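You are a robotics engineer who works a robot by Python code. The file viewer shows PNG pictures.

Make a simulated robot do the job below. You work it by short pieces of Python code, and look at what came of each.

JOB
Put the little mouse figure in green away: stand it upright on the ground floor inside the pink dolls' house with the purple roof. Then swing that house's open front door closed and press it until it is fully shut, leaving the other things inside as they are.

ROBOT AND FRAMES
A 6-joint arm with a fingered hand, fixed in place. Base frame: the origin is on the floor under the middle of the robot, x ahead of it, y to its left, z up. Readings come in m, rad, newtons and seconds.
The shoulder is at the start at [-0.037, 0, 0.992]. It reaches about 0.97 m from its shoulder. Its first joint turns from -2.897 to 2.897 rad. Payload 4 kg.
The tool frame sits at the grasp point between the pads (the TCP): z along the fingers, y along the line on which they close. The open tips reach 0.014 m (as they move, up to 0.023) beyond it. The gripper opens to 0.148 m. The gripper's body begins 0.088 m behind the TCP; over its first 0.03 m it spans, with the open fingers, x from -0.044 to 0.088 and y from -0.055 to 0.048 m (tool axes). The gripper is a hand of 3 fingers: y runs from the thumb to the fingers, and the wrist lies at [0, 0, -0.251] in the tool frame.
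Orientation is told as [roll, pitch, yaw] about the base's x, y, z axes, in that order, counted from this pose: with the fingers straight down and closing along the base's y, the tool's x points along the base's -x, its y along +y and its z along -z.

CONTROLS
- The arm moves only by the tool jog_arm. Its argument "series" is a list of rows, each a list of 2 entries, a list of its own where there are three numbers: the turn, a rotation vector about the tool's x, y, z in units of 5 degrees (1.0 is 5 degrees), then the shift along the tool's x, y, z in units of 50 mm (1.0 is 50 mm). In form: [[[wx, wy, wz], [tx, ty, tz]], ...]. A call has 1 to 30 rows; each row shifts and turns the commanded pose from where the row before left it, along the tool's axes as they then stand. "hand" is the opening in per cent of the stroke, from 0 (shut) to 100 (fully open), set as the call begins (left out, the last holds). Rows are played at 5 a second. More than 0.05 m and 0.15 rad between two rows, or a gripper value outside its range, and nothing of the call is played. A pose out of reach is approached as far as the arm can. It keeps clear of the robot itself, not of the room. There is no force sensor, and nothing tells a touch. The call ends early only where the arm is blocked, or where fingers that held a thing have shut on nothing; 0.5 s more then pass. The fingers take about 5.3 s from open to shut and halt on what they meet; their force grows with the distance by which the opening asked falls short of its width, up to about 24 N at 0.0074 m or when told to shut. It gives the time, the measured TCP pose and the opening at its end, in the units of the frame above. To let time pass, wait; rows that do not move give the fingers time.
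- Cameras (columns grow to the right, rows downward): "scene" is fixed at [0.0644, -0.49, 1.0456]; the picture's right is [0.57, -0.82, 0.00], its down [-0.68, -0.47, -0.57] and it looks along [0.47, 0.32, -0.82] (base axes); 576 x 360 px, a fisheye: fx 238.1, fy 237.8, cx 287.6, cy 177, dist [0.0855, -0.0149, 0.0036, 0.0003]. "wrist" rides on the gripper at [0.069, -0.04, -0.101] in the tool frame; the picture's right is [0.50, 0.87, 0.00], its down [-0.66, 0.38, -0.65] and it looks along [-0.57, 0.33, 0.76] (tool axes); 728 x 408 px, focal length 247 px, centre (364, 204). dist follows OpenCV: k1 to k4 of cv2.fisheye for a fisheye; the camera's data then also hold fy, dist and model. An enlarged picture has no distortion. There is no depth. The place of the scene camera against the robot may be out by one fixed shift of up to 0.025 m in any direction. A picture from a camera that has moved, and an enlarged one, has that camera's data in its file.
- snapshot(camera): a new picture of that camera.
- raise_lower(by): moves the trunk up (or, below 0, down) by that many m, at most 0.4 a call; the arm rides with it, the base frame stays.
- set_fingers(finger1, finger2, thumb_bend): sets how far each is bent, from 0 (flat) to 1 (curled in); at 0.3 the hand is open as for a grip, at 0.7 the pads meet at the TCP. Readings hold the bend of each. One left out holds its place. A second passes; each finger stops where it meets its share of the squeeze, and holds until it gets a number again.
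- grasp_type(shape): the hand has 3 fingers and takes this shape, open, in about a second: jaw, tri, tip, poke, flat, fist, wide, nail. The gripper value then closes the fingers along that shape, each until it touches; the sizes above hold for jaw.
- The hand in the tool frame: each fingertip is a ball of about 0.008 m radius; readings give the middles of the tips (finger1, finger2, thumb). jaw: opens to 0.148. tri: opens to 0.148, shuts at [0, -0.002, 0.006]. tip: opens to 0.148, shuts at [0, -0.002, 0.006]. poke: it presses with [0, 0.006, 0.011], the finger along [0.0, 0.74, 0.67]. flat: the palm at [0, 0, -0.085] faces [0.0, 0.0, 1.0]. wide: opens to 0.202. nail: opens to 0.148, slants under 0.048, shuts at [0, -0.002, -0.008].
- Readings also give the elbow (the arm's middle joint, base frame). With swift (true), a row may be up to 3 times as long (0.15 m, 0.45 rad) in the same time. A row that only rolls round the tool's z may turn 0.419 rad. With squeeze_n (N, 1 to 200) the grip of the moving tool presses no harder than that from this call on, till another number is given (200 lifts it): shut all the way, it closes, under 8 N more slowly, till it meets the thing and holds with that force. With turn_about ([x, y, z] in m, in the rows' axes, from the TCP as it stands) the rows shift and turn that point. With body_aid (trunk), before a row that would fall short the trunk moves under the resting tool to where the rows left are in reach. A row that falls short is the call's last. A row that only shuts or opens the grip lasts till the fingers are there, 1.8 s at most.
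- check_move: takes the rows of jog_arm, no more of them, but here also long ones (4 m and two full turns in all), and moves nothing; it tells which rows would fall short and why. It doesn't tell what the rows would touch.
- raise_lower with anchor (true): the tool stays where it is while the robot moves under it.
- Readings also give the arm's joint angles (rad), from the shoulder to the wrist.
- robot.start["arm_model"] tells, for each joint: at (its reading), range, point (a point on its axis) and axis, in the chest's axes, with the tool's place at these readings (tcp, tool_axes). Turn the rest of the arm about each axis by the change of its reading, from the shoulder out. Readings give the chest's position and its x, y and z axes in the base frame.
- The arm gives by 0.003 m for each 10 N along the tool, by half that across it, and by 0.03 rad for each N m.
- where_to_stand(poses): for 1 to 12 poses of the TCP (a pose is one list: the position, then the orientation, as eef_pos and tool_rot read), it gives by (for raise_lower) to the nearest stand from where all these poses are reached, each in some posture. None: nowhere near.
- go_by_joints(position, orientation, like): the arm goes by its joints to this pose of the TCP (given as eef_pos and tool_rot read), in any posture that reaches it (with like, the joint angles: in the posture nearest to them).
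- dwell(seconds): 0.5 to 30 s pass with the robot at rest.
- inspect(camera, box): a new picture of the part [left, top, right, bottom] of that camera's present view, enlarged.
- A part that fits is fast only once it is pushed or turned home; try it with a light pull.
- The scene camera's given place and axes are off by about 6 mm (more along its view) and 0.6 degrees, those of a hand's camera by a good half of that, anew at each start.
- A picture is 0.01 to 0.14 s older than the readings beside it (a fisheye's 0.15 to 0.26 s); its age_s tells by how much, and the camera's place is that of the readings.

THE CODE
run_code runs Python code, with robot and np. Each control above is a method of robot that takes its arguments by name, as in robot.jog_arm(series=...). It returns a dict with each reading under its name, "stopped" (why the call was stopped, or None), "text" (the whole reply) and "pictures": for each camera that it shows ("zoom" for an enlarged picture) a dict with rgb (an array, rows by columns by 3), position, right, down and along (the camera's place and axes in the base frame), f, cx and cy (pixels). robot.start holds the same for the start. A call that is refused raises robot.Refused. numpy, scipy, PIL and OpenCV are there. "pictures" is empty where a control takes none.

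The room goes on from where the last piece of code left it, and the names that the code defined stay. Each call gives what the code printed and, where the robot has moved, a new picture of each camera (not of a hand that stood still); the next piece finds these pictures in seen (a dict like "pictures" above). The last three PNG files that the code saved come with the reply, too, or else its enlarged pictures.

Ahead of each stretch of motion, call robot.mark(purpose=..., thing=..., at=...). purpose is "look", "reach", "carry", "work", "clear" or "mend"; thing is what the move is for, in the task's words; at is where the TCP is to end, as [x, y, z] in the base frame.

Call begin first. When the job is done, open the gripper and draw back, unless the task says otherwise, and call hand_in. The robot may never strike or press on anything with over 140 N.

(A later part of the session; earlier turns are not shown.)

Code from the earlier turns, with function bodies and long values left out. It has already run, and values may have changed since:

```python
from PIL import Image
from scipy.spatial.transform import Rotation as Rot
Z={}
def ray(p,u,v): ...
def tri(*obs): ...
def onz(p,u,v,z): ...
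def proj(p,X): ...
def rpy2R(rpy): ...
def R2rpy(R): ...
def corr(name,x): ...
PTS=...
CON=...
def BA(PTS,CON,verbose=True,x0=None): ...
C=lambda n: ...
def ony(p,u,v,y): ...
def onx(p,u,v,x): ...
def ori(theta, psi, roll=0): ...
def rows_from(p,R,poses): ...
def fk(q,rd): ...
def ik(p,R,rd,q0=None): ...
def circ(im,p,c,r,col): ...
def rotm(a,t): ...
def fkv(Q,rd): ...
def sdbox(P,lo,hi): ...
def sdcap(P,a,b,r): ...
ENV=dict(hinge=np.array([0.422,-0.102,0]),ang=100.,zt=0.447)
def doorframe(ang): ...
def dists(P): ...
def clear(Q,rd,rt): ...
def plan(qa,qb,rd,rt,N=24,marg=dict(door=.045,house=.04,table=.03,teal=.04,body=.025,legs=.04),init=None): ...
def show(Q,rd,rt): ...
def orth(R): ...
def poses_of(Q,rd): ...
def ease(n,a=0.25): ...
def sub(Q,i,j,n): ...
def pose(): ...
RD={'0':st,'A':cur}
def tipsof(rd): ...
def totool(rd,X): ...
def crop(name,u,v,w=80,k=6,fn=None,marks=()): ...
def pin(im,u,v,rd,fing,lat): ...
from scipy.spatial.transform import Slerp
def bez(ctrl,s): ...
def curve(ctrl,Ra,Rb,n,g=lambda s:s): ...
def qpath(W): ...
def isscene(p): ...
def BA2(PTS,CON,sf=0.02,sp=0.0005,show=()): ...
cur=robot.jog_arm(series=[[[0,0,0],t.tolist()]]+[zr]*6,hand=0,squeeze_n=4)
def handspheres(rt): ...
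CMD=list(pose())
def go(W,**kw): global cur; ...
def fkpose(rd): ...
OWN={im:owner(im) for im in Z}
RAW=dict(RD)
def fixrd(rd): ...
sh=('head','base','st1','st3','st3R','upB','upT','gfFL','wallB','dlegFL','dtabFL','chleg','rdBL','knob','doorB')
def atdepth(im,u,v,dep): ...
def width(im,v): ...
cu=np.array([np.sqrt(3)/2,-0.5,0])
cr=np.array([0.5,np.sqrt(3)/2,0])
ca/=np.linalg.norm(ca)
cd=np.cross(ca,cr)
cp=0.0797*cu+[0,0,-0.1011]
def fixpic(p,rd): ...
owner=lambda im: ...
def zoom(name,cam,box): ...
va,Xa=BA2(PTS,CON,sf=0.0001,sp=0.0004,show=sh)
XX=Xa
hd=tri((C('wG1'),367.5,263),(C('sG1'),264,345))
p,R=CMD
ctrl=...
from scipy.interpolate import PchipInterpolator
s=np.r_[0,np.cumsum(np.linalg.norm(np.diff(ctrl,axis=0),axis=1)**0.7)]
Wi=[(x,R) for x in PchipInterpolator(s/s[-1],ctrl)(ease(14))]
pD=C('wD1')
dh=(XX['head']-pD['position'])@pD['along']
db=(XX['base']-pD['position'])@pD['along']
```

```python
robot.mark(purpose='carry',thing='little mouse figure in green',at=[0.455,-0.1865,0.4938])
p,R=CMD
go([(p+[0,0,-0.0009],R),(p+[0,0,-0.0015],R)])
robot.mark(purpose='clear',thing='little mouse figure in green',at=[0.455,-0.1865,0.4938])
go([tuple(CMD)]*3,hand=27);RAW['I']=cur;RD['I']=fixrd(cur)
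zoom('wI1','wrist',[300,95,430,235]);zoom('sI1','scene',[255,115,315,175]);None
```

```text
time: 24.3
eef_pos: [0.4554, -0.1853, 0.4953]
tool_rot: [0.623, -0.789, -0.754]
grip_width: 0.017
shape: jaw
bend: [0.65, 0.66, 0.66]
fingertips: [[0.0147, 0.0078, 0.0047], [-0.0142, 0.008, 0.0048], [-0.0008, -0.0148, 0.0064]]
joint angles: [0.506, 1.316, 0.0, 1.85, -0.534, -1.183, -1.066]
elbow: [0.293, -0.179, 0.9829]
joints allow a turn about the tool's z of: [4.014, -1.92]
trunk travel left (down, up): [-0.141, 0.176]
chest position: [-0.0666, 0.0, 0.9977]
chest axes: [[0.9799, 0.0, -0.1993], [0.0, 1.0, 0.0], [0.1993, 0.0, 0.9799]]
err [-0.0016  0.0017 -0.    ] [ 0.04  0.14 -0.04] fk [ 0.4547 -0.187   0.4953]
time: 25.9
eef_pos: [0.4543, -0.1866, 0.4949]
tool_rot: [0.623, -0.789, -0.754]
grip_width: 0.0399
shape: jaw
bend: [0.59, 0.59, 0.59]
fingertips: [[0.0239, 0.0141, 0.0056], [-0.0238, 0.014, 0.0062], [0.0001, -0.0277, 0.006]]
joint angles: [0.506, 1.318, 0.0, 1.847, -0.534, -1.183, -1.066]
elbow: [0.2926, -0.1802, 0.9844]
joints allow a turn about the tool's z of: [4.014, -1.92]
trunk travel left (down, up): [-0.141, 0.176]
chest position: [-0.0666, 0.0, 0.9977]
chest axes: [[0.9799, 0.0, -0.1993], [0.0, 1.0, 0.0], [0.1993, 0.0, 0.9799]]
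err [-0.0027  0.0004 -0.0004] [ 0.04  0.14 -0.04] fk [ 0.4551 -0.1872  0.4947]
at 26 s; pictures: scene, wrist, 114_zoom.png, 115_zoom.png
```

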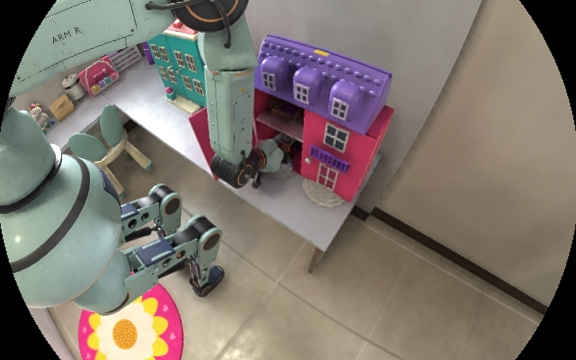

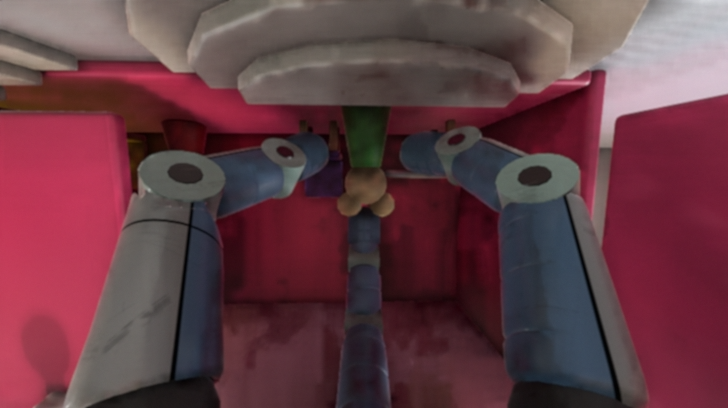

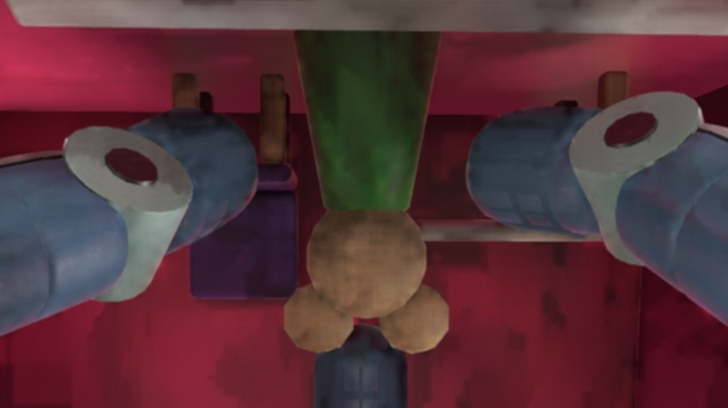

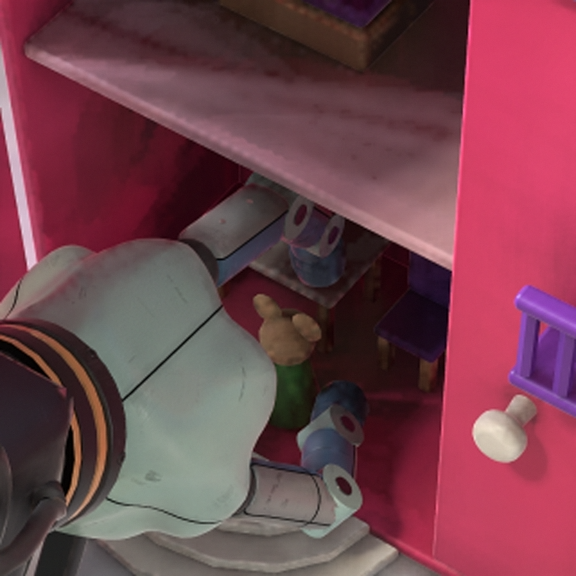

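```python
MH=tri((C('wI1'),366.5,261),(C('sI1'),286,336));print('mouse head',MH)
zoom('sI2','scene',[235,78,290,133])
hb=tri((C('s5'),40,344),(C('wH3'),637,297));print('hinge-side inner corner',hb)
zb=hb[0][2]
print('bottom edge pts',onz(C('s1'),346,489,zb),onz(C('s1'),563,336,zb),onz(C('sA2'),0,297,zb),onz(C('wA6'),727,141,zb),onz(C('wA6'),497,238,zb))
fb=XX['doorB'];ud=(fb-hb[0]);ud[2]=0;print('len',np.linalg.norm(ud),'ang',np.degrees(np.arctan2(-ud[0],-ud[1])))
print('outer corner',onz(C('wB3'),120,45,fb[2]),onz(C('wB3'),78,32,fb[2]))
print('top',onx(C('s4'),293,69,fb[0]),onx(C('sA3'),150,93,hb[0][0]))
print('right door', tri((C('wH4'),245,265),(C('wG2'),30,157)),tri((C('wH4'),285,275),(C('s5'),434,558),(C('wG2'),46,159)))
for nm,uv in (('lowwin a',(146,112)),('lowwin b',(71,255))): print(nm,onx(C('wG'),*uv,0.419))
print('knob front',onx(C('s5'),500,437,0.408),'stem root',ony(C('s5'),526,408,XX['knob'][1]))
print('balcony',tri((C('s2'),379,324),(C('w2'),364,234)),tri((C('s2'),541,449),(C('w2'),225,136)),tri((C('s2'),558,405),(C('w2'),224,182)))
```

```text
mouse head (array([ 0.4582, -0.187 ,  0.4933]), [0.0004, 0.0004])
hinge-side inner corner (array([ 0.4215, -0.1039,  0.4694]), [0.0002, 0.0002])
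bottom edge pts [ 0.2567 -0.0742  0.4694] [ 0.4206 -0.1046  0.4694] [ 0.358  -0.0931  0.4694] [ 0.3522 -0.0914  0.4694] [ 0.4235 -0.1039  0.4694]
len 0.1677677746043134 ang 99.98320480201856
outer corner [ 0.2551 -0.0694  0.4698] [ 0.2548 -0.0745  0.4698]
top [ 0.2563 -0.0713  0.7188] [ 0.4215 -0.104   0.7208]
right door (array([ 0.4289, -0.2756,  0.4677]), [0.0004, 0.0004]) (array([ 0.4256, -0.2699,  0.4688]), [0.001, 0.0015, 0.0007])
lowwin a [ 0.419  -0.3254  0.4783]
lowwin b [ 0.419  -0.3833  0.5724]
knob front [ 0.408  -0.299   0.5712] stem root [ 0.4235 -0.2984  0.5681]
balcony (array([ 0.3977, -0.3053,  0.6453]), [0.0005, 0.0005]) (array([ 0.4   , -0.4031,  0.6099]), [0.0004, 0.0004]) (array([ 0.4034, -0.4034,  0.644 ]), [0.0003, 0.0003])
at 26 s; pictures: 117_zoom.png
```

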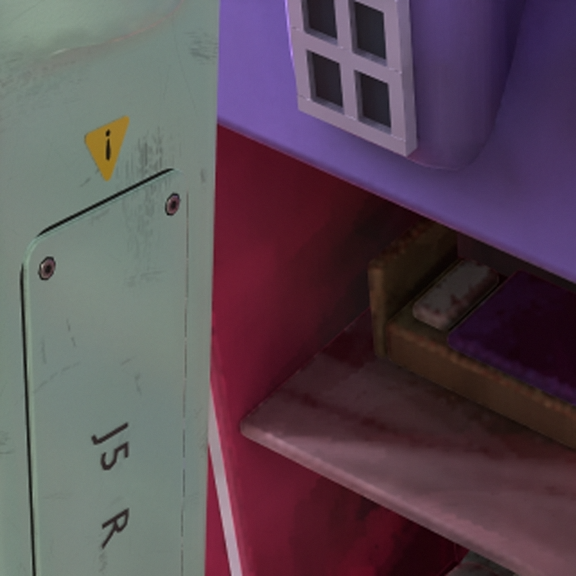

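```python
HOLD=False
ENV['hinge']=np.array([0.423,-0.099,0]);ENV['ang']=100.
def hs0(rt):
    S=[];xs=[0.008,0.016,0.032,0.038,0.082]
    pip=np.array([np.interp(rt,xs,[0.042,0.048,0.058,0.062,0.068]),np.interp(rt,xs,[-0.039,-0.0395,-.042,-0.044,-0.047])])
    dip=np.array([np.interp(rt,xs,[0.025,0.033,0.046,0.051,0.079]),-0.0095])
    tip=np.array([rt,0.006]);b=np.array([0.036,-0.088])
    for ang in (30,150,-90):
        u=np.array([np.cos(np.radians(ang)),np.sin(np.radians(ang)),0])
        for q,r in ((b,0.013),((b+pip)/2,0.011),(pip,0.012),((pip+dip)/2,0.010),(dip,0.01),(tip,0.008)):
            S.append([*(u*q[0]+[0,0,q[1]]),r])
    S+=[[0,0,-0.115,0.048],[0,0,-0.15,0.04],[0,0,-0.19,0.045],[0,0,-0.251,0.06],[0.072,-0.042,-0.105,0.021],[0.045,-0.026,-0.11,0.016]]
    return np.array(S)
d_old=dists
def doorparts(P,ang):
    u,n=doorframe(ang);L=np.stack([(P-ENV['hinge'])@u,(P-ENV['hinge'])@n,P[...,2]],-1)
    return dict(panel=sdbox(L,[0,-0.006,0.469],[0.169,0,0.72]),knob=sdcap(L,[0.139,0,0.57],[0.139,0.011,0.57],0.009),win=sdbox(L,[0.054,0,0.478],[0.112,0.005,0.712]),balc=sdbox(L,[0.034,0,0.607],[0.134,0.027,0.647]))
def dists(P):
    d=d_old(P);d['door']=np.min(list(doorparts(P,ENV['ang']).values()),0);return d
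SP,ZP=0.139,0.522
def pushpose(a,gap=0.0):
    w=np.clip(a/100,0,1);R=ori(62-22*w,-5-50*w,ROLL);u,n=doorframe(a)
    T=hs0(0.008)[[5,11,17],:3]@R.T
    c=T.mean(0);off=0.008-(T@n).min()+gap
    return ENV['hinge']+u*(SP-c@u)+n*off+[0,0,ZP],R
for ROLL in (60,-60): print(ROLL,ori(60,0,ROLL)@cp)
ROLL=60 if (ori(60,0,60)@cp)[1]<0 else -60
q=[-0.2,1.3,0,2.4,0.7,-1.2,-1.5]
for a in (100,90,75,60,45,30,15,0):
    p,R=pushpose(a);q,c=ik(p,R,cur,q);ENV['ang']=a
    S=hs0(0.008);P=p+S[:,:3]@R.T;m=np.ones(len(S),bool);m[[5,11,17]]=False
    print(a,{k:(round(float((v-S[:,3])[m|(k!='panel')].min()),3)) for k,v in doorparts(P,a).items()});show(q[None],cur,0.008)
ENV['ang']=100.
```

```text
60 [-0.10748017  0.06902222  0.01603889]
-60 [-0.10748017 -0.06902222  0.01603889]
100 {'panel': -0.011, 'knob': 0.012, 'win': 0.016, 'balc': 0.026}
0 [-0.26  1.16  2.28  0.87 -1.   -1.56] [ 0.287 -0.057  0.522] th 40 psi -55 wr [0.194 0.075 0.714] {'door': -0.011, 'table': 0.053, 'teal': 0.06}
90 {'panel': -0.008, 'knob': 0.014, 'win': 0.015, 'balc': 0.028}
0 [-0.18  1.21  2.32  0.73 -1.14 -1.56] [ 0.281 -0.081  0.522] th 42 psi -50 wr [0.173 0.048 0.708] {'door': -0.008, 'table': 0.052}
75 {'panel': -0.006, 'knob': 0.016, 'win': 0.014, 'balc': 0.031}
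0 [-0.01  1.27  2.35  0.52 -1.36 -1.64] [ 0.282 -0.118  0.522] th 46 psi -43 wr [0.15  0.002 0.698] {'door': -0.006, 'table': 0.051, 'body': 0.052}
60 {'panel': -0.003, 'knob': 0.018, 'win': 0.012, 'balc': 0.034}
0 [ 0.2   1.32  2.33  0.28 -1.51 -1.8 ] [ 0.292 -0.154  0.522] th 49 psi -35 wr [ 0.138 -0.046  0.687] {'door': -0.003, 'house': 0.065, 'table': 0.049, 'body': 0.044}
45 {'panel': 0.0, 'knob': 0.019, 'win': 0.01, 'balc': 0.036}
0 [ 0.39  1.33  2.27  0.03 -1.56 -1.97] [ 0.312 -0.186  0.522] th 52 psi -28 wr [ 0.136 -0.095  0.676] {'door': -0.0, 'table': 0.048, 'body': 0.056}
30 {'panel': 0.003, 'knob': 0.02, 'win': 0.007, 'balc': 0.036}
0 [ 0.53  1.33  2.18 -0.19 -1.52 -2.1 ] [ 0.339 -0.212  0.522] th 55 psi -20 wr [ 0.145 -0.141  0.664] {'door': -0.0, 'house': 0.067, 'table': 0.047}
15 {'panel': 0.006, 'knob': 0.02, 'win': 0.004, 'balc': 0.036}
0 [ 0.61  1.33  2.07 -0.39 -1.46 -2.15] [ 0.372 -0.229  0.522] th 59 psi -12 wr [ 0.163 -0.183  0.652] {'door': -0.0, 'house': 0.03, 'table': 0.044}
0 {'panel': 0.006, 'knob': 0.021, 'win': 0.002, 'balc': 0.037}
0 [ 0.65  1.34  1.94 -0.55 -1.4  -2.15] [ 0.407 -0.238  0.522] th 62 psi -5 wr [ 0.187 -0.218  0.64 ] {'door': -0.0, 'house': -0.0, 'table': 0.041}
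at 26 s; pictures: none, as the robot has not moved
```

```python
SP,ZP=0.144,0.522
def pushpose(a,gap=0.0):
    w=np.clip(a/100,0,1);R=ori(62-20*w,-66*w,-55+38*w);u,n=doorframe(a)
    T=hs0(0.008)[[5,11,17],:3]@R.T
    c=T.mean(0);off=0.008-(T@n).min()+gap
    return ENV['hinge']+u*(SP-c@u)+n*off+[0,0,ZP],R
q=[-0.2,1.3,0,2.4,0.7,-1.2,-1.0]
for a in (100,90,75,60,45,30,15,0):
    p,R=pushpose(a);q,c=ik(p,R,cur,q);ENV['ang']=a
    S=hs0(0.008);P=p+S[:,:3]@R.T;m=np.ones(len(S),bool);m[[5,11,17]]=False
    print(a,{k:(round(float((v-S[:,3])[m|(k!='panel')].min()),3)) for k,v in doorparts(P,a).items()});show(q[None],cur,0.008)
ENV['ang']=100.
p,R=CMD
back=np.array([-np.cos(np.radians(31)),0,np.sin(np.radians(31))])
Wr=[(p+back*d,R) for d in (0.003,0.009,0.018,0.03,0.045)]+[(p+back*0.045+[-0.02,0.001,0.007],R)]
qa,c=ik(*Wr[-1],cur)
qb,c=ik(*pushpose(100,0.022),cur,[-0.2,1.3,0,2.4,0.7,-1.2,-1.0])
qm,c=ik(np.array([0.18,-0.09,0.54]),ori(25,25),cur,[0.6,1.0,0,2.45,-0.8,-0.6,-1.8])
init=np.r_[np.linspace(qa,qm,12)[:-1],np.linspace(qm,qb,12)]
rt=np.interp(np.arange(23),[0,5],[0.028,0.008])
Q4=plan(qa,qb,cur,0.012,N=22,init=init,marg=dict(door=.03,house=.0,table=.025,teal=.04,body=.025,legs=.04));show(Q4,cur,rt)
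Wp=[pushpose(a) for a in (100,75,50,25,0)]
print(robot.check_move(series=rows_from(*CMD,poses_of(Q4,cur)+Wp))['text'])
```

```text
100 {'panel': -0.001, 'knob': -0.009, 'win': 0.012, 'balc': 0.007}
0 [-0.3   1.15  2.22  1.1  -0.92 -0.82] [ 0.282 -0.059  0.522] th 42 psi -66 wr [0.213 0.094 0.708] {'door': -0.009, 'table': 0.056, 'teal': 0.054}
90 {'panel': 0.001, 'knob': -0.007, 'win': 0.012, 'balc': 0.009}
0 [-0.23  1.2   2.27  0.92 -1.06 -0.84] [ 0.277 -0.084  0.522] th 44 psi -59 wr [0.188 0.066 0.702] {'door': -0.007, 'table': 0.055, 'teal': 0.06}
75 {'panel': 0.002, 'knob': -0.004, 'win': 0.012, 'balc': 0.013}
0 [-0.07  1.27  2.32  0.67 -1.3  -0.99] [ 0.278 -0.122  0.522] th 47 psi -50 wr [0.159 0.017 0.693] {'door': -0.004, 'table': 0.053, 'body': 0.062}
60 {'panel': 0.003, 'knob': -0.001, 'win': 0.011, 'balc': 0.017}
0 [ 0.15  1.32  2.32  0.39 -1.49 -1.25] [ 0.289 -0.159  0.522] th 50 psi -40 wr [ 0.141 -0.036  0.683] {'door': -0.001, 'house': 0.067, 'table': 0.051, 'body': 0.046}
45 {'panel': 0.004, 'knob': 0.003, 'win': 0.01, 'balc': 0.023}
0 [ 0.38  1.34  2.27  0.08 -1.57 -1.56] [ 0.309 -0.191  0.522] th 53 psi -30 wr [ 0.136 -0.092  0.673] {'door': -0.0, 'table': 0.049, 'body': 0.054}
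30 {'panel': 0.006, 'knob': 0.007, 'win': 0.009, 'balc': 0.027}
0 [ 0.55  1.34  2.18 -0.22 -1.53 -1.82] [ 0.337 -0.217  0.522] th 56 psi -20 wr [ 0.142 -0.146  0.662] {'door': -0.0, 'house': 0.066, 'table': 0.047}
15 {'panel': 0.007, 'knob': 0.011, 'win': 0.008, 'balc': 0.031}
0 [ 0.65  1.34  2.05 -0.47 -1.44 -1.99] [ 0.371 -0.235  0.522] th 59 psi -10 wr [ 0.159 -0.198  0.651] {'door': -0.0, 'house': 0.028, 'table': 0.045}
0 {'panel': 0.007, 'knob': 0.015, 'win': 0.007, 'balc': 0.035}
0 [ 0.7   1.34  1.89 -0.68 -1.36 -2.07] [ 0.408 -0.243  0.522] th 62 psi 0 wr [ 0.186 -0.243  0.64 ] {'door': -0.0, 'house': -0.006, 'table': 0.041}
0 [ 0.59  1.27  2.04 -0.59 -1.3  -1.16] [ 0.398 -0.186  0.525] th 55 psi 2 wr [ 0.193 -0.194  0.668] {'door': 0.035, 'house': -0.004, 'table': 0.046}
1 [ 0.58  1.25  2.1  -0.54 -1.28 -1.2 ] [ 0.377 -0.182  0.522] th 52 psi 0 wr [ 0.181 -0.183  0.678] {'door': 0.036, 'house': 0.016, 'table': 0.05}
2 [ 0.58  1.24  2.16 -0.48 -1.26 -1.24] [ 0.356 -0.179  0.519] th 48 psi -2 wr [ 0.17  -0.171  0.687] {'door': 0.037, 'house': 0.037, 'table': 0.048}
3 [ 0.56  1.23  2.22 -0.43 -1.24 -1.28] [ 0.335 -0.174  0.516] th 44 psi -5 wr [ 0.16  -0.16   0.695] {'door': 0.037, 'house': 0.057, 'table': 0.047}
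4 [ 0.55  1.22  2.26 -0.37 -1.23 -1.3 ] [ 0.314 -0.17   0.513] th 41 psi -7 wr [ 0.151 -0.149  0.703] {'door': 0.037, 'table': 0.046}
5 [ 0.53  1.22  2.31 -0.3  -1.21 -1.31] [ 0.293 -0.164  0.511] th 37 psi -10 wr [ 0.143 -0.136  0.71 ] {'door': 0.034, 'table': 0.045}
6 [ 0.5   1.21  2.35 -0.24 -1.2  -1.29] [ 0.274 -0.157  0.509] th 34 psi -14 wr [ 0.137 -0.124  0.716] {'door': 0.031, 'table': 0.043, 'body': 0.07}
7 [ 0.46  1.21  2.39 -0.17 -1.19 -1.24] [ 0.256 -0.148  0.507] th 31 psi -17 wr [ 0.132 -0.11   0.721] {'door': 0.031, 'table': 0.043, 'body': 0.059}
8 [ 0.42  1.22  2.42 -0.1  -1.18 -1.17] [ 0.24  -0.137  0.506] th 29 psi -21 wr [ 0.127 -0.095  0.726] {'door': 0.031, 'table': 0.048, 'body': 0.05}
9 [ 0.36  1.22  2.45 -0.03 -1.17 -1.08] [ 0.225 -0.125  0.505] th 26 psi -25 wr [ 0.124 -0.079  0.729] {'door': 0.034, 'table': 0.056, 'body': 0.041}
10 [ 0.29  1.22  2.47  0.04 -1.16 -0.99] [ 0.212 -0.113  0.504] th 24 psi -29 wr [ 0.122 -0.062  0.732] {'door': 0.036, 'table': 0.063, 'body': 0.035}
11 [ 0.22  1.23  2.49  0.11 -1.14 -0.9 ] [ 0.201 -0.1    0.503] th 23 psi -34 wr [ 0.12  -0.046  0.734] {'door': 0.032, 'body': 0.03}
12 [ 0.14  1.23  2.5   0.18 -1.12 -0.82] [ 0.193 -0.087  0.503] th 22 psi -39 wr [ 0.119 -0.029  0.736] {'door': 0.031, 'body': 0.026}
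13 [ 0.05  1.23  2.5   0.25 -1.1  -0.77] [ 0.188 -0.074  0.503] th 22 psi -42 wr [ 0.12  -0.011  0.736] {'door': 0.031, 'body': 0.025}
14 [-0.03  1.23  2.5   0.32 -1.08 -0.76] [ 0.187 -0.06   0.503] th 22 psi -45 wr [0.121 0.007 0.735] {'door': 0.032, 'body': 0.026}
15 [-0.11  1.23  2.48  0.4  -1.06 -0.77] [ 0.191 -0.048  0.503] th 23 psi -47 wr [0.124 0.024 0.733] {'door': 0.031, 'body': 0.03}
16 [-0.19  1.22  2.46  0.47 -1.03 -0.81] [ 0.2   -0.037  0.503] th 25 psi -48 wr [0.13  0.041 0.73 ] {'door': 0.032, 'body': 0.037}
17 [-0.25  1.21  2.43  0.56 -1.   -0.86] [ 0.212 -0.029  0.504] th 27 psi -49 wr [0.138 0.057 0.727] {'door': 0.036, 'table': 0.063, 'body': 0.048}
18 [-0.3   1.19  2.4   0.65 -0.97 -0.92] [ 0.226 -0.022  0.505] th 29 psi -51 wr [0.148 0.072 0.724] {'door': 0.037, 'table': 0.055, 'body': 0.062}
19 [-0.33  1.18  2.36  0.75 -0.94 -0.96] [ 0.241 -0.019  0.507] th 32 psi -53 wr [0.161 0.086 0.72 ] {'door': 0.037, 'table': 0.048}
20 [-0.36  1.17  2.31  0.87 -0.92 -0.98] [ 0.256 -0.019  0.51 ] th 35 psi -56 wr [0.176 0.099 0.716] {'door': 0.033, 'table': 0.045}
21 [-0.37  1.16  2.25  1.01 -0.9  -0.95] [ 0.271 -0.025  0.515] th 38 psi -60 wr [0.194 0.109 0.712] {'door': 0.024, 'table': 0.048, 'teal': 0.066}
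22 [-0.36  1.15  2.19  1.18 -0.89 -0.85] [ 0.285 -0.037  0.522] th 42 psi -66 wr [0.217 0.116 0.708] {'door': 0.008, 'table': 0.056, 'teal': 0.058}
every row is in reach
fingertips at the last pose, as now bent (base frame): [[0.398, -0.24, 0.494], [0.419, -0.22, 0.532], [0.417, -0.268, 0.529]]
at 26 s; pictures: scene, wrist
```

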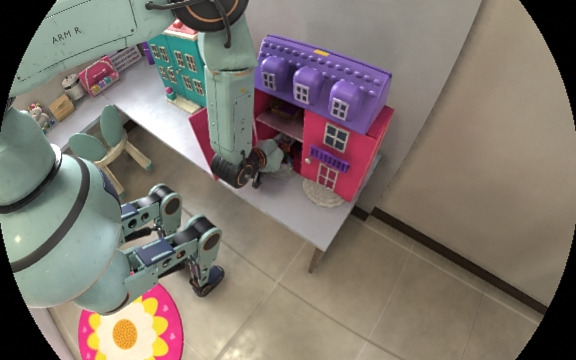

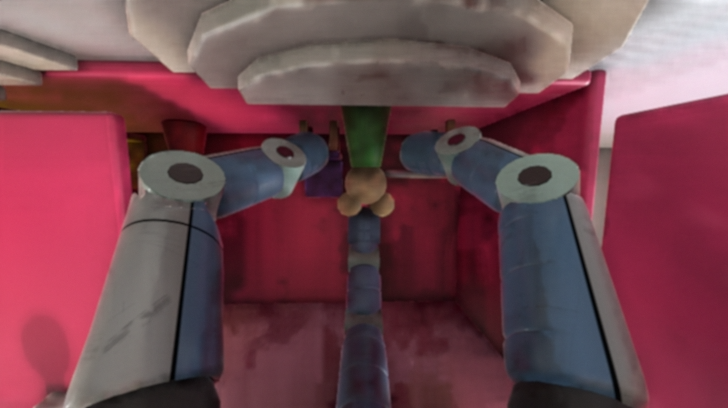

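```python
def pushpose(a,gap=0.0):
    w=np.clip(a/100,0,1);R=ori(60+(T0-60)*w,S0_*w,-55+(RL0+55)*w);u,n=doorframe(a)
    T=hs0(0.008)[[5,11,17],:3]@R.T
    c=T.mean(0);off=0.008-(T@n).min()+gap
    return ENV['hinge']+u*(SP-c@u)+n*off+[0,0,ZP],R
S=hs0(0.008);m=np.ones(len(S),bool);m[[5,11,17]]=False;m[[4,10,16]]=False
def cl(a):
    p,R=pushpose(a);P=p+S[:,:3]@R.T
    return {k:(round(float((v-S[:,3])[m|(k!='panel')].min()),3)) for k,v in doorparts(P,a).items()}
out=[]
for ZP in (0.495,0.505):
  for T0 in (42,48,54):
    for S0_ in (-58,-66,-74):
      best=max((min(min(cl(a).values()) for a in (100,70,40)),RL0) for RL0 in [globals().__setitem__('RL0',r_) or r_ for r_ in (0,)]) if False else None
      b=[]
      for RL0 in (0,-10,-20,-30,-40): b.append((min(min(cl(a).values()) for a in (100,70,40)),RL0))
      print(ZP,T0,S0_,max(b))
```

```text
0.495 42 -58 (0.005, -30)
0.495 42 -66 (0.008, -30)
0.495 42 -74 (0.007, -30)
0.495 48 -58 (0.007, -30)
0.495 48 -66 (0.01, -30)
0.495 48 -74 (0.009, -30)
0.495 54 -58 (0.009, -30)
0.495 54 -66 (0.011, -30)
0.495 54 -74 (0.01, -30)
0.505 42 -58 (0.003, -30)
0.505 42 -66 (0.004, -40)
0.505 42 -74 (0.007, -40)
0.505 48 -58 (0.005, -30)
0.505 48 -66 (0.006, -40)
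0.505 48 -74 (0.009, -40)
0.505 54 -58 (0.009, -30)
0.505 54 -66 (0.009, -40)
0.505 54 -74 (0.01, -40)
at 26 s; pictures: none, as the robot has not moved
```

```python
ZP,T0,S0_,RL0=0.50,50,-64,-33
print([(a,cl(a)) for a in (100,50,0)])
qb,c=ik(*pushpose(100,0.02),cur,[-0.2,1.3,0,2.4,0.7,-1.2,-1.0])
init=Q4+np.linspace(0*qb,qb-Q4[-1],23)
Q4=plan(qa,qb,cur,0.012,N=22,init=init,marg=dict(door=.028,house=-.01,table=.03,teal=.04,body=.025,legs=.04));show(Q4,cur,np.interp(np.arange(23),[3,8],[0.028,0.008]))
def resample(W,n,wts=None,a=0.25):
    P=np.array([w[0] for w in W]);d=np.linalg.norm(np.diff(P,axis=0),axis=1)*(1 if wts is None else np.array(wts));s=np.r_[0,np.cumsum(d)];s/=s[-1]
    e=np.clip(ease(n,a),0,1);return list(zip(PchipInterpolator(s,P)(e),Slerp(s,Rot.from_matrix([w[1] for w in W]))(e).as_matrix()))
W4=poses_of(Q4,cur)
Wout=resample([tuple(CMD)]+Wr+W4[1:3],11)
chk=robot.check_move(series=rows_from(*CMD,W4+[pushpose(a) for a in (100,75,50,25,0)]))['text'];print(chk)
if chk.startswith('every'):
    robot.mark(purpose='clear',thing='little mouse figure in green',at=Wout[-1][0].round(3).tolist())
    go(Wout);RAW['J']=cur;RD['J']=fixrd(cur)
    zoom('wJ1','wrist',[240,70,490,210]);zoom('sJ1','scene',[255,115,315,175])
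```

```text
[(100, {'panel': 0.009, 'knob': 0.01, 'win': 0.015, 'balc': 0.038}), (50, {'panel': 0.014, 'knob': 0.019, 'win': 0.011, 'balc': 0.046}), (0, {'panel': 0.017, 'knob': 0.028, 'win': 0.006, 'balc': 0.054})]
0 [ 0.59  1.27  2.04 -0.59 -1.3  -1.16] [ 0.398 -0.186  0.525] th 55 psi 2 wr [ 0.193 -0.194  0.668] {'door': 0.035, 'house': -0.004, 'table': 0.046}
1 [ 0.58  1.25  2.11 -0.52 -1.29 -1.18] [ 0.377 -0.183  0.521] th 52 psi -1 wr [ 0.181 -0.18   0.677] {'door': 0.034, 'house': 0.014, 'table': 0.048}
2 [ 0.56  1.24  2.17 -0.44 -1.28 -1.2 ] [ 0.356 -0.18   0.518] th 48 psi -5 wr [ 0.17  -0.166  0.685] {'door': 0.032, 'house': 0.032, 'table': 0.045}
3 [ 0.54  1.24  2.22 -0.36 -1.27 -1.22] [ 0.334 -0.177  0.514] th 45 psi -8 wr [ 0.16  -0.151  0.692] {'door': 0.03, 'house': 0.051, 'table': 0.041}
4 [ 0.51  1.24  2.27 -0.28 -1.27 -1.22] [ 0.313 -0.173  0.511] th 41 psi -12 wr [ 0.151 -0.137  0.699] {'door': 0.029, 'table': 0.039}
5 [ 0.48  1.23  2.31 -0.19 -1.26 -1.22] [ 0.293 -0.168  0.508] th 38 psi -17 wr [ 0.144 -0.123  0.705] {'door': 0.027, 'table': 0.038}
6 [ 0.44  1.24  2.35 -0.11 -1.25 -1.2 ] [ 0.273 -0.161  0.506] th 36 psi -22 wr [ 0.137 -0.108  0.71 ] {'door': 0.025, 'table': 0.037, 'body': 0.063}
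7 [ 0.39  1.24  2.38 -0.02 -1.24 -1.17] [ 0.255 -0.153  0.504] th 33 psi -27 wr [ 0.132 -0.092  0.714] {'door': 0.027, 'table': 0.039, 'body': 0.052}
8 [ 0.33  1.25  2.41  0.07 -1.23 -1.11] [ 0.239 -0.143  0.502] th 31 psi -32 wr [ 0.129 -0.075  0.717] {'door': 0.028, 'table': 0.045, 'body': 0.043}
9 [ 0.26  1.25  2.43  0.15 -1.21 -1.05] [ 0.224 -0.131  0.501] th 29 psi -37 wr [ 0.126 -0.057  0.72 ] {'door': 0.031, 'table': 0.054, 'body': 0.036, 'legs': 0.07}
10 [ 0.18  1.26  2.45  0.24 -1.19 -0.98] [ 0.211 -0.119  0.5  ] th 28 psi -43 wr [ 0.124 -0.039  0.721] {'door': 0.036, 'table': 0.061, 'body': 0.031}
11 [ 0.1   1.26  2.46  0.32 -1.16 -0.91] [ 0.201 -0.106  0.499] th 28 psi -48 wr [ 0.123 -0.02   0.722] {'door': 0.032, 'table': 0.069, 'body': 0.027}
12 [ 0.01  1.27  2.46  0.41 -1.13 -0.86] [ 0.193 -0.093  0.499] th 27 psi -52 wr [ 0.122 -0.002  0.721] {'door': 0.03, 'body': 0.025}
13 [-0.08  1.27  2.46  0.49 -1.1  -0.83] [ 0.189 -0.079  0.499] th 28 psi -55 wr [0.122 0.017 0.72 ] {'door': 0.029, 'body': 0.025}
14 [-0.16  1.27  2.44  0.56 -1.07 -0.82] [ 0.189 -0.066  0.499] th 29 psi -57 wr [0.123 0.035 0.718] {'door': 0.03, 'body': 0.028}
15 [-0.24  1.26  2.42  0.64 -1.04 -0.82] [ 0.194 -0.054  0.499] th 30 psi -57 wr [0.126 0.052 0.715] {'door': 0.03, 'body': 0.035}
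16 [-0.3   1.26  2.4   0.72 -1.01 -0.84] [ 0.203 -0.044  0.499] th 32 psi -58 wr [0.132 0.069 0.712] {'door': 0.031, 'table': 0.068, 'body': 0.044}
17 [-0.35  1.25  2.36  0.81 -0.99 -0.87] [ 0.214 -0.035  0.5  ] th 34 psi -58 wr [0.139 0.084 0.707] {'door': 0.03, 'table': 0.06, 'body': 0.056}
18 [-0.39  1.25  2.32  0.89 -0.97 -0.91] [ 0.227 -0.029  0.5  ] th 36 psi -58 wr [0.149 0.098 0.701] {'door': 0.03, 'table': 0.05, 'body': 0.069}
19 [-0.41  1.25  2.27  0.98 -0.97 -0.95] [ 0.242 -0.025  0.5  ] th 39 psi -59 wr [0.16  0.11  0.694] {'door': 0.031, 'table': 0.041}
20 [-0.43  1.25  2.22  1.08 -0.98 -1.  ] [ 0.257 -0.025  0.501] th 42 psi -60 wr [0.172 0.121 0.686] {'door': 0.029, 'table': 0.035}
21 [-0.43  1.26  2.16  1.17 -0.99 -1.06] [ 0.271 -0.029  0.501] th 46 psi -62 wr [0.186 0.13  0.675] {'door': 0.026, 'table': 0.031}
22 [-0.42  1.29  2.09  1.26 -1.03 -1.14] [ 0.285 -0.037  0.5  ] th 50 psi -64 wr [0.201 0.135 0.661] {'door': 0.017, 'table': 0.029, 'teal': 0.066}
every row is in reach
fingertips at the last pose, as now bent (base frame): [[0.397, -0.24, 0.473], [0.419, -0.22, 0.51], [0.417, -0.268, 0.507]]
time: 28.4
eef_pos: [0.3553, -0.1788, 0.5164]
tool_rot: [0.479, -0.722, -0.747]
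grip_width: 0.0399
shape: jaw
bend: [0.59, 0.59, 0.59]
fingertips: [[0.0239, 0.0141, 0.0056], [-0.0238, 0.014, 0.0062], [0.0001, -0.0277, 0.006]]
joint angles: [0.56, 1.251, 0.0, 2.164, -0.44, -1.288, -1.201]
elbow: [0.2854, -0.1948, 1.0121]
joints allow a turn about the tool's z of: [4.189, -1.745]
trunk travel left (down, up): [-0.141, 0.176]
chest position: [-0.0666, 0.0, 0.9977]
chest axes: [[0.98, 0.0, -0.1992], [0.0, 1.0, 0.0], [0.1992, 0.0, 0.98]]
err [-0.0006  0.0014 -0.0013] [-0.05 -0.11 -0.06] fk [ 0.3553 -0.1795  0.5165]
at 28 s; pictures: scene, wrist, 122_zoom.png, 123_zoom.png
```

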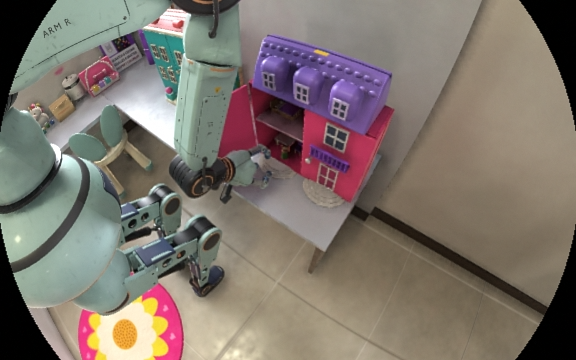

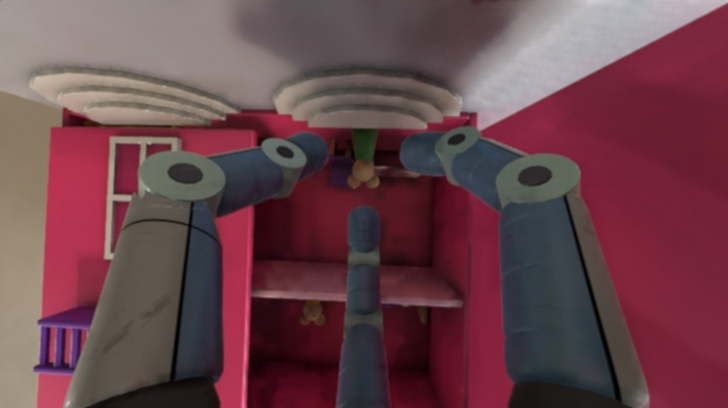

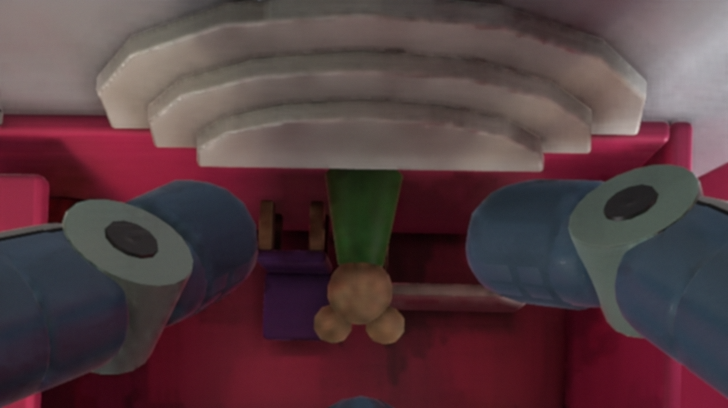

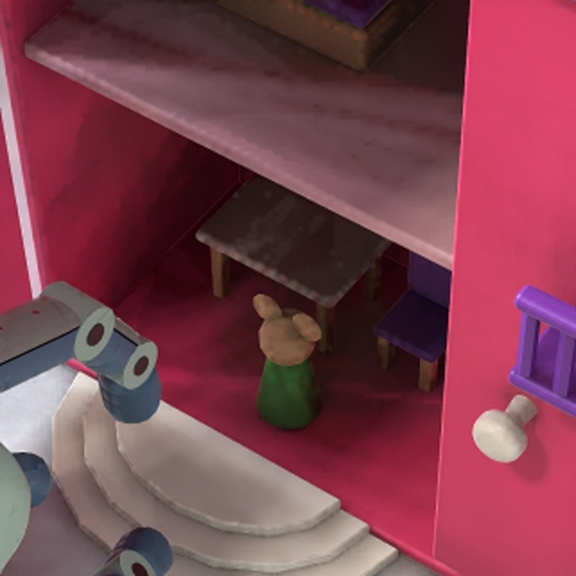

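```python
pm,Rm=fkpose(cur);CMD[:]=[(pm+CMD[0])/2,CMD[1]]
Wl=resample([tuple(CMD)]+W4[3:]+[pushpose(100,0.008)],22,a=0.2)
chk=robot.check_move(series=rows_from(*CMD,Wl))['text'];print(chk)
if chk.startswith('every'):
    robot.mark(purpose='reach',thing="open front door of the pink dolls' house",at=pushpose(100)[0].round(3).tolist())
    go(Wl,hand=0,squeeze_n=200);RAW['K']=cur;RD['K']=fixrd(cur)
    zoom('sK1','scene',[160,80,280,200])
```

```text
every row is in reach
fingertips at the last pose, as now bent (base frame): [[0.289, -0.034, 0.477], [0.305, -0.06, 0.514], [0.26, -0.066, 0.497]]
time: 33.1
eef_pos: [0.2826, -0.0483, 0.4997]
tool_rot: [-0.062, -0.868, -1.038]
grip_width: 0.0002
shape: jaw
bend: [0.7, 0.7, 0.7]
fingertips: [[0.0055, 0.0046, 0.007], [-0.0066, 0.004, 0.0068], [0.0, -0.007, 0.0059]]
joint angles: [-0.396, 1.29, 0.0, 2.1, 1.229, -1.035, -1.121]
elbow: [0.3133, 0.1444, 0.9902]
joints allow a turn about the tool's z of: [4.014, -1.745]
trunk travel left (down, up): [-0.141, 0.176]
chest position: [-0.0666, 0.0, 0.9977]
chest axes: [[0.9799, 0.0, -0.1993], [0.0, 1.0, 0.0001], [0.1993, -0.0001, 0.9799]]
err [-0.0002  0.001  -0.0003] [ 0.16  0.08 -0.12] fk [ 0.2822 -0.0481  0.4993]
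at 33 s; pictures: scene, wrist, 127_zoom.png
```

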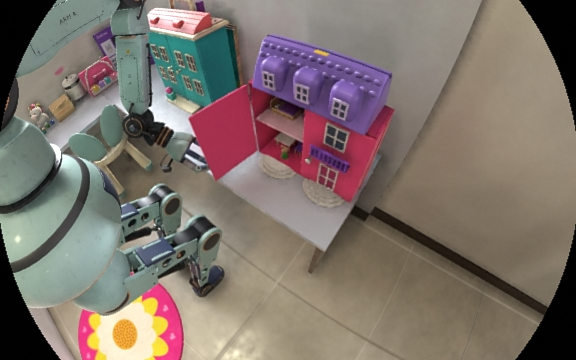

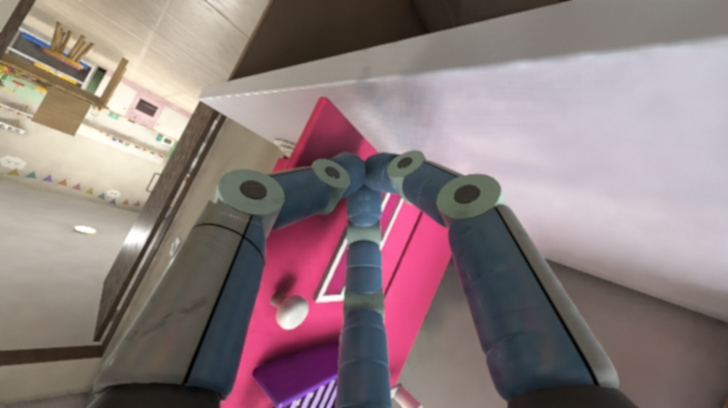

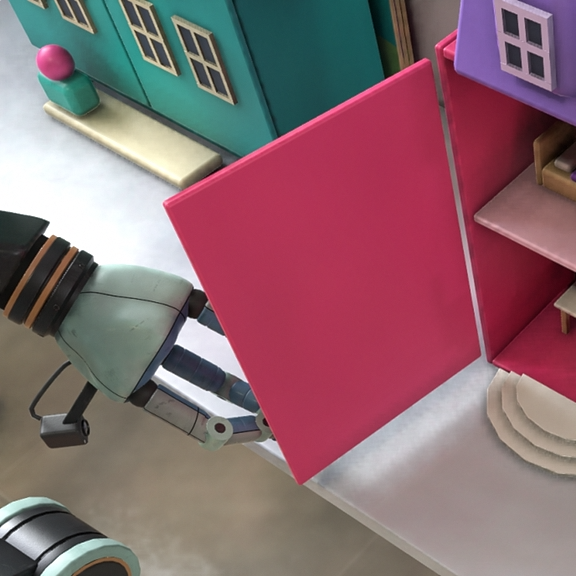

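```python
angs=103.2+(12-103.2)*ease(28,0.25)
Wp=[pushpose(a) for a in angs]
chk=robot.check_move(series=rows_from(*CMD,Wp))['text'];print(chk)
if chk.startswith('every'):
    robot.mark(purpose='work',thing="open front door of the pink dolls' house",at=pushpose(0)[0].round(3).tolist())
    go(Wp);RAW['L']=cur;RD['L']=fixrd(cur)
    zoom('sL1','scene',[235,75,355,195]);zoom('wL1','wrist',[230,60,480,240])
```

```text
every row is in reach
fingertips at the last pose, as now bent (base frame): [[0.379, -0.237, 0.49], [0.386, -0.232, 0.501], [0.382, -0.245, 0.499]]
time: 39.0
eef_pos: [0.3763, -0.238, 0.5013]
tool_rot: [-0.558, -0.91, 0.536]
grip_width: 0.0002
shape: jaw
bend: [0.7, 0.7, 0.7]
fingertips: [[0.0061, 0.0036, 0.006], [-0.0074, 0.0035, 0.0061], [0.0006, -0.0075, 0.0059]]
joint angles: [0.66, 1.384, 0.0, 1.963, -0.511, -1.4, -2.04]
elbow: [0.2581, -0.231, 0.9696]
joints allow a turn about the tool's z of: [5.061, -0.873]
trunk travel left (down, up): [-0.141, 0.176]
chest position: [-0.0666, -0.0001, 0.9977]
chest axes: [[0.9799, 0.0, -0.1993], [0.0, 1.0, 0.0001], [0.1993, -0.0001, 0.9799]]
err [-0.0018 -0.0009  0.0013] [0.01 0.18 0.07] fk [ 0.3768 -0.2381  0.4998]
at 39 s; pictures: scene, wrist, 131_zoom.png, 132_zoom.png
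```

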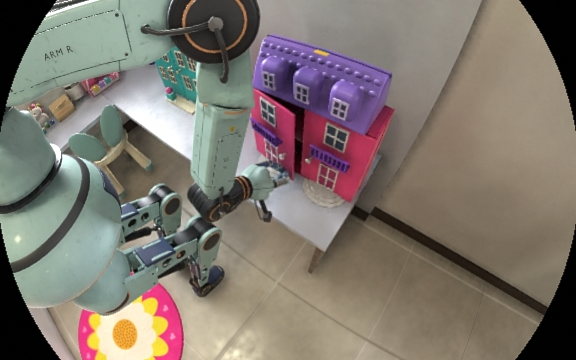

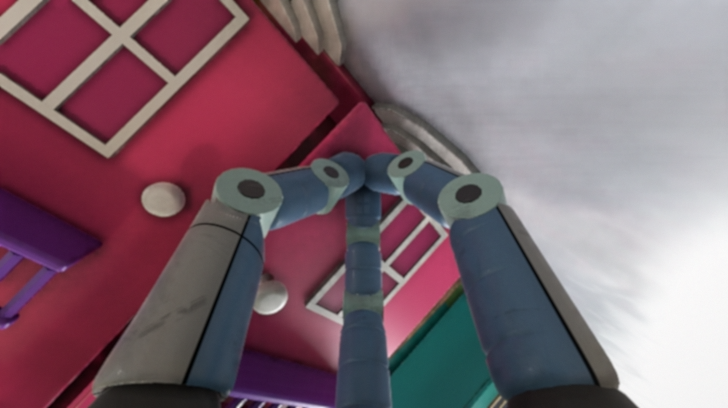

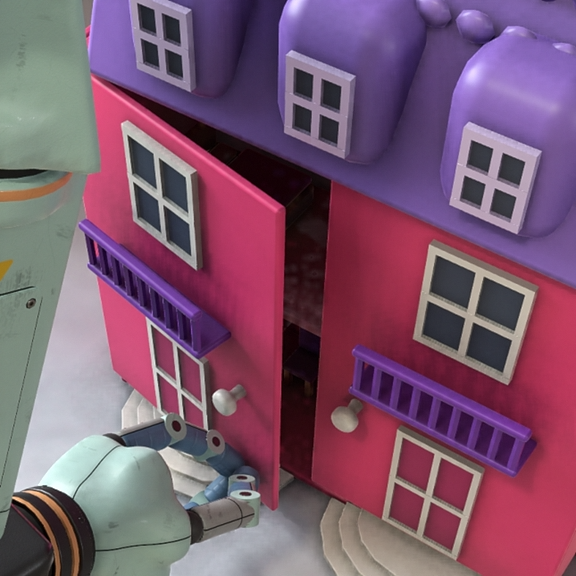

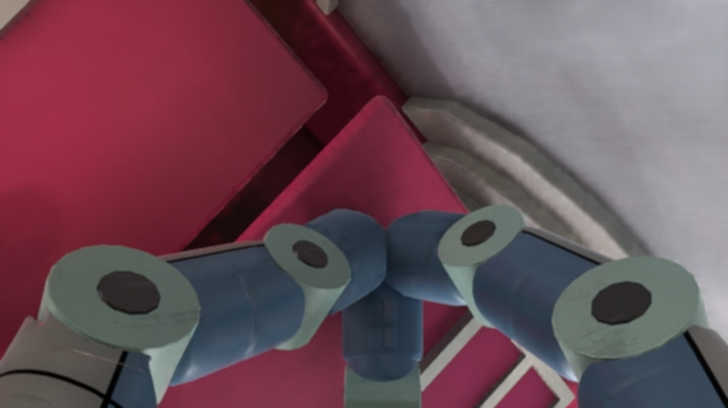

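```python
a=tri((C('sL1'),273,510),(C('wL1'),383,95));b=tri((C('sL1'),312,481),(C('wL1'),326,95));print(a,b)
u=a[0]-ENV['hinge'];print('angle',np.degrees(np.arctan2(-u[0],-u[1])))
kl=tri((C('sL1'),225,402),(C('wL1'),*(np.array([268,296])-[364,204])*Z['wL1']['f']/247.2+[Z['wL1']['cx'],Z['wL1']['cy']]));kr=tri((C('sL1'),345,419),(C('wL1'),*(np.array([163,199])-[364,204])*Z['wL1']['f']/247.2+[Z['wL1']['cx'],Z['wL1']['cy']]));print(kl,kr)
need=(b[0][0]-a[0][0])*0.14/0.168;print('travel needed',need,'planned',pushpose(0)[0]-pushpose(12)[0])
if abs(need-(pushpose(0)[0][0]-pushpose(12)[0][0]))<0.004:
    robot.mark(purpose='work',thing="front door of the pink dolls' house",at=pushpose(0)[0].round(3).tolist())
    go([pushpose(12*(1-e)) for e in ease(8)]);RAW['M']=cur;RD['M']=fixrd(cur)
    zoom('sM1','scene',[235,75,355,195]);zoom('wM1','wrist',[230,60,480,240]);zoom('sM2','scene',[283,95,323,135])
```

```text
(array([ 0.3882, -0.2644,  0.4706]), [0.0005, 0.0005]) (array([ 0.4227, -0.2713,  0.4702]), [0.0007, 0.0007])
angle 11.881674581863411
(array([ 0.3806, -0.2348,  0.5696]), [0.0009, 0.0009]) (array([ 0.4093, -0.2985,  0.57  ]), [0.0, 0.0])
travel needed 0.028750000000000026 planned [ 0.02944301 -0.00593863  0.        ]
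time: 41.1
eef_pos: [0.4059, -0.2427, 0.501]
tool_rot: [-0.635, -0.9, 0.749]
grip_width: 0.0002
shape: jaw
bend: [0.7, 0.7, 0.7]
fingertips: [[0.0061, 0.0036, 0.006], [-0.0058, 0.0035, 0.0067], [-0.0005, -0.0072, 0.0049]]
joint angles: [0.689, 1.379, 0.0, 1.854, -0.67, -1.318, -2.068]
elbow: [0.2508, -0.2399, 0.967]
joints allow a turn about the tool's z of: [5.061, -0.873]
trunk travel left (down, up): [-0.141, 0.176]
chest position: [-0.0666, 0.0, 0.9977]
chest axes: [[0.98, 0.0, -0.1992], [0.0, 1.0, 0.0], [0.1992, 0.0, 0.98]]
err [-0.0016  0.0003  0.001 ] [-0.18  0.03 -0.23] fk [ 0.4056 -0.2428  0.5003]
at 41 s; pictures: scene, wrist, 135_zoom.png, 136_zoom.png, 137_zoom.png
```

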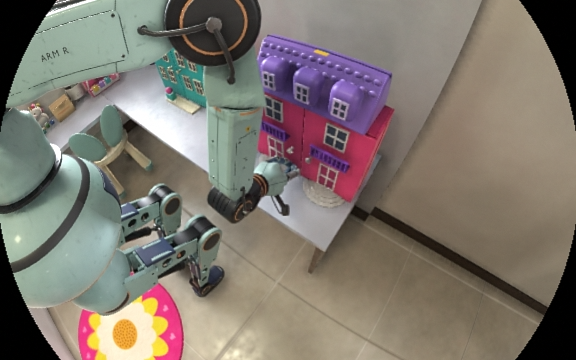

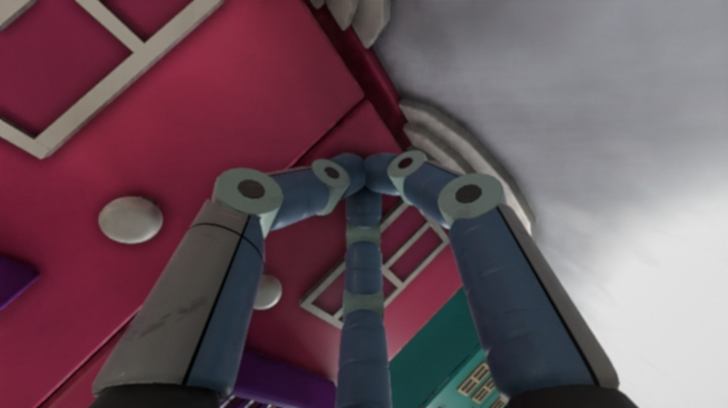

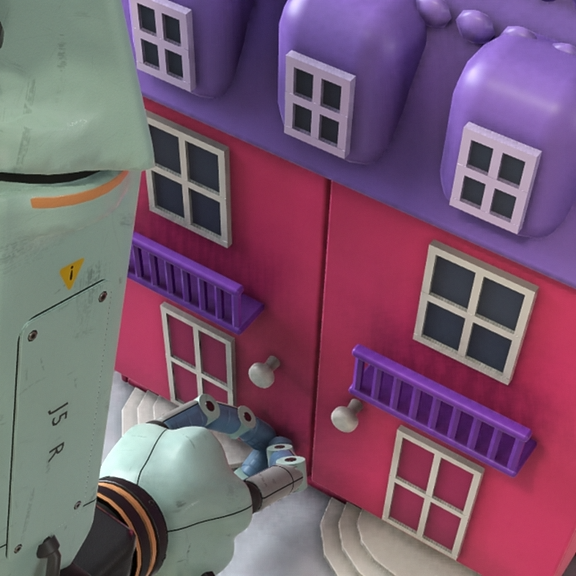

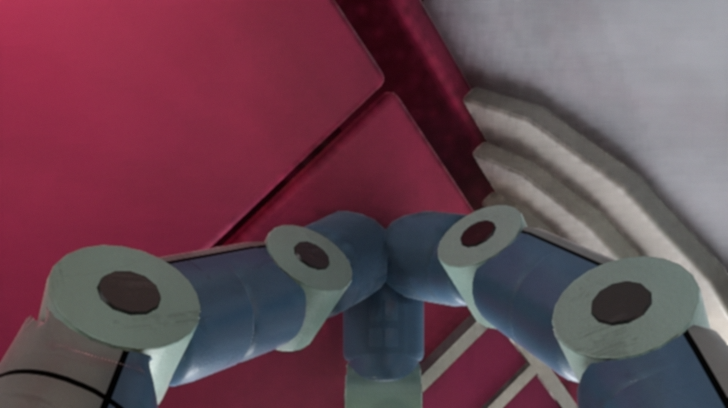

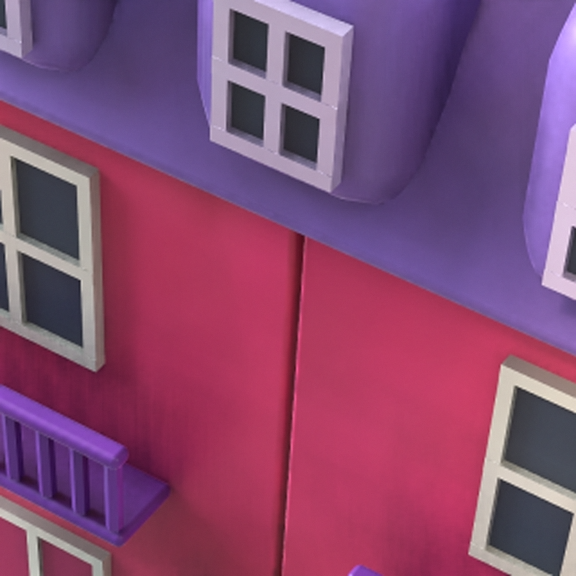

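```python
zoom('wM2','wrist',[320,55,410,150]);zoom('sM3','scene',[275,140,325,190])
print('upper window lower corners',onz(C('sM1'),228,247,0.648),onz(C('sM1'),148,206,0.648),onz(C('sM1'),414,336,0.648),onz(C('sM1'),508,383,0.648))
print('knobs',onz(C('sM1'),261,375,0.57),onz(C('sM1'),345,419,0.57))
print('bottom edges',[onz(C('wM1'),*uv,0.47) for uv in ((336,0),(383,74),(398,94),(468,208))])
print('tips',tipsof(RD['M']),tipsof(RD['L']));u,n=doorframe(11.9);print((tipsof(RD['L'])-ENV['hinge'])@n)
```

```text
upper window lower corners [ 0.4192 -0.2104  0.648 ] [ 0.4205 -0.1536  0.648 ] [ 0.4203 -0.3272  0.648 ] [ 0.4196 -0.3813  0.648 ]
knobs [ 0.409  -0.2397  0.57  ] [ 0.4093 -0.2985  0.57  ]
bottom edges [array([ 0.4203, -0.288 ,  0.47  ]), array([ 0.4213, -0.2717,  0.47  ]), array([ 0.4205, -0.2668,  0.47  ]), array([ 0.4238, -0.2333,  0.47  ])]
tips [[ 0.40724379 -0.24210036  0.49120653]
 [ 0.41327912 -0.23715897  0.50022138]
 [ 0.4115627  -0.24909298  0.50089467]] [[ 0.3783791  -0.23732303  0.49067504]
 [ 0.3855997  -0.23319646  0.50131009]
 [ 0.38201274 -0.24605164  0.4986799 ]]
[0.01513916 0.00892466 0.00978374]
at 41 s; pictures: 139_zoom.png, 140_zoom.png
```

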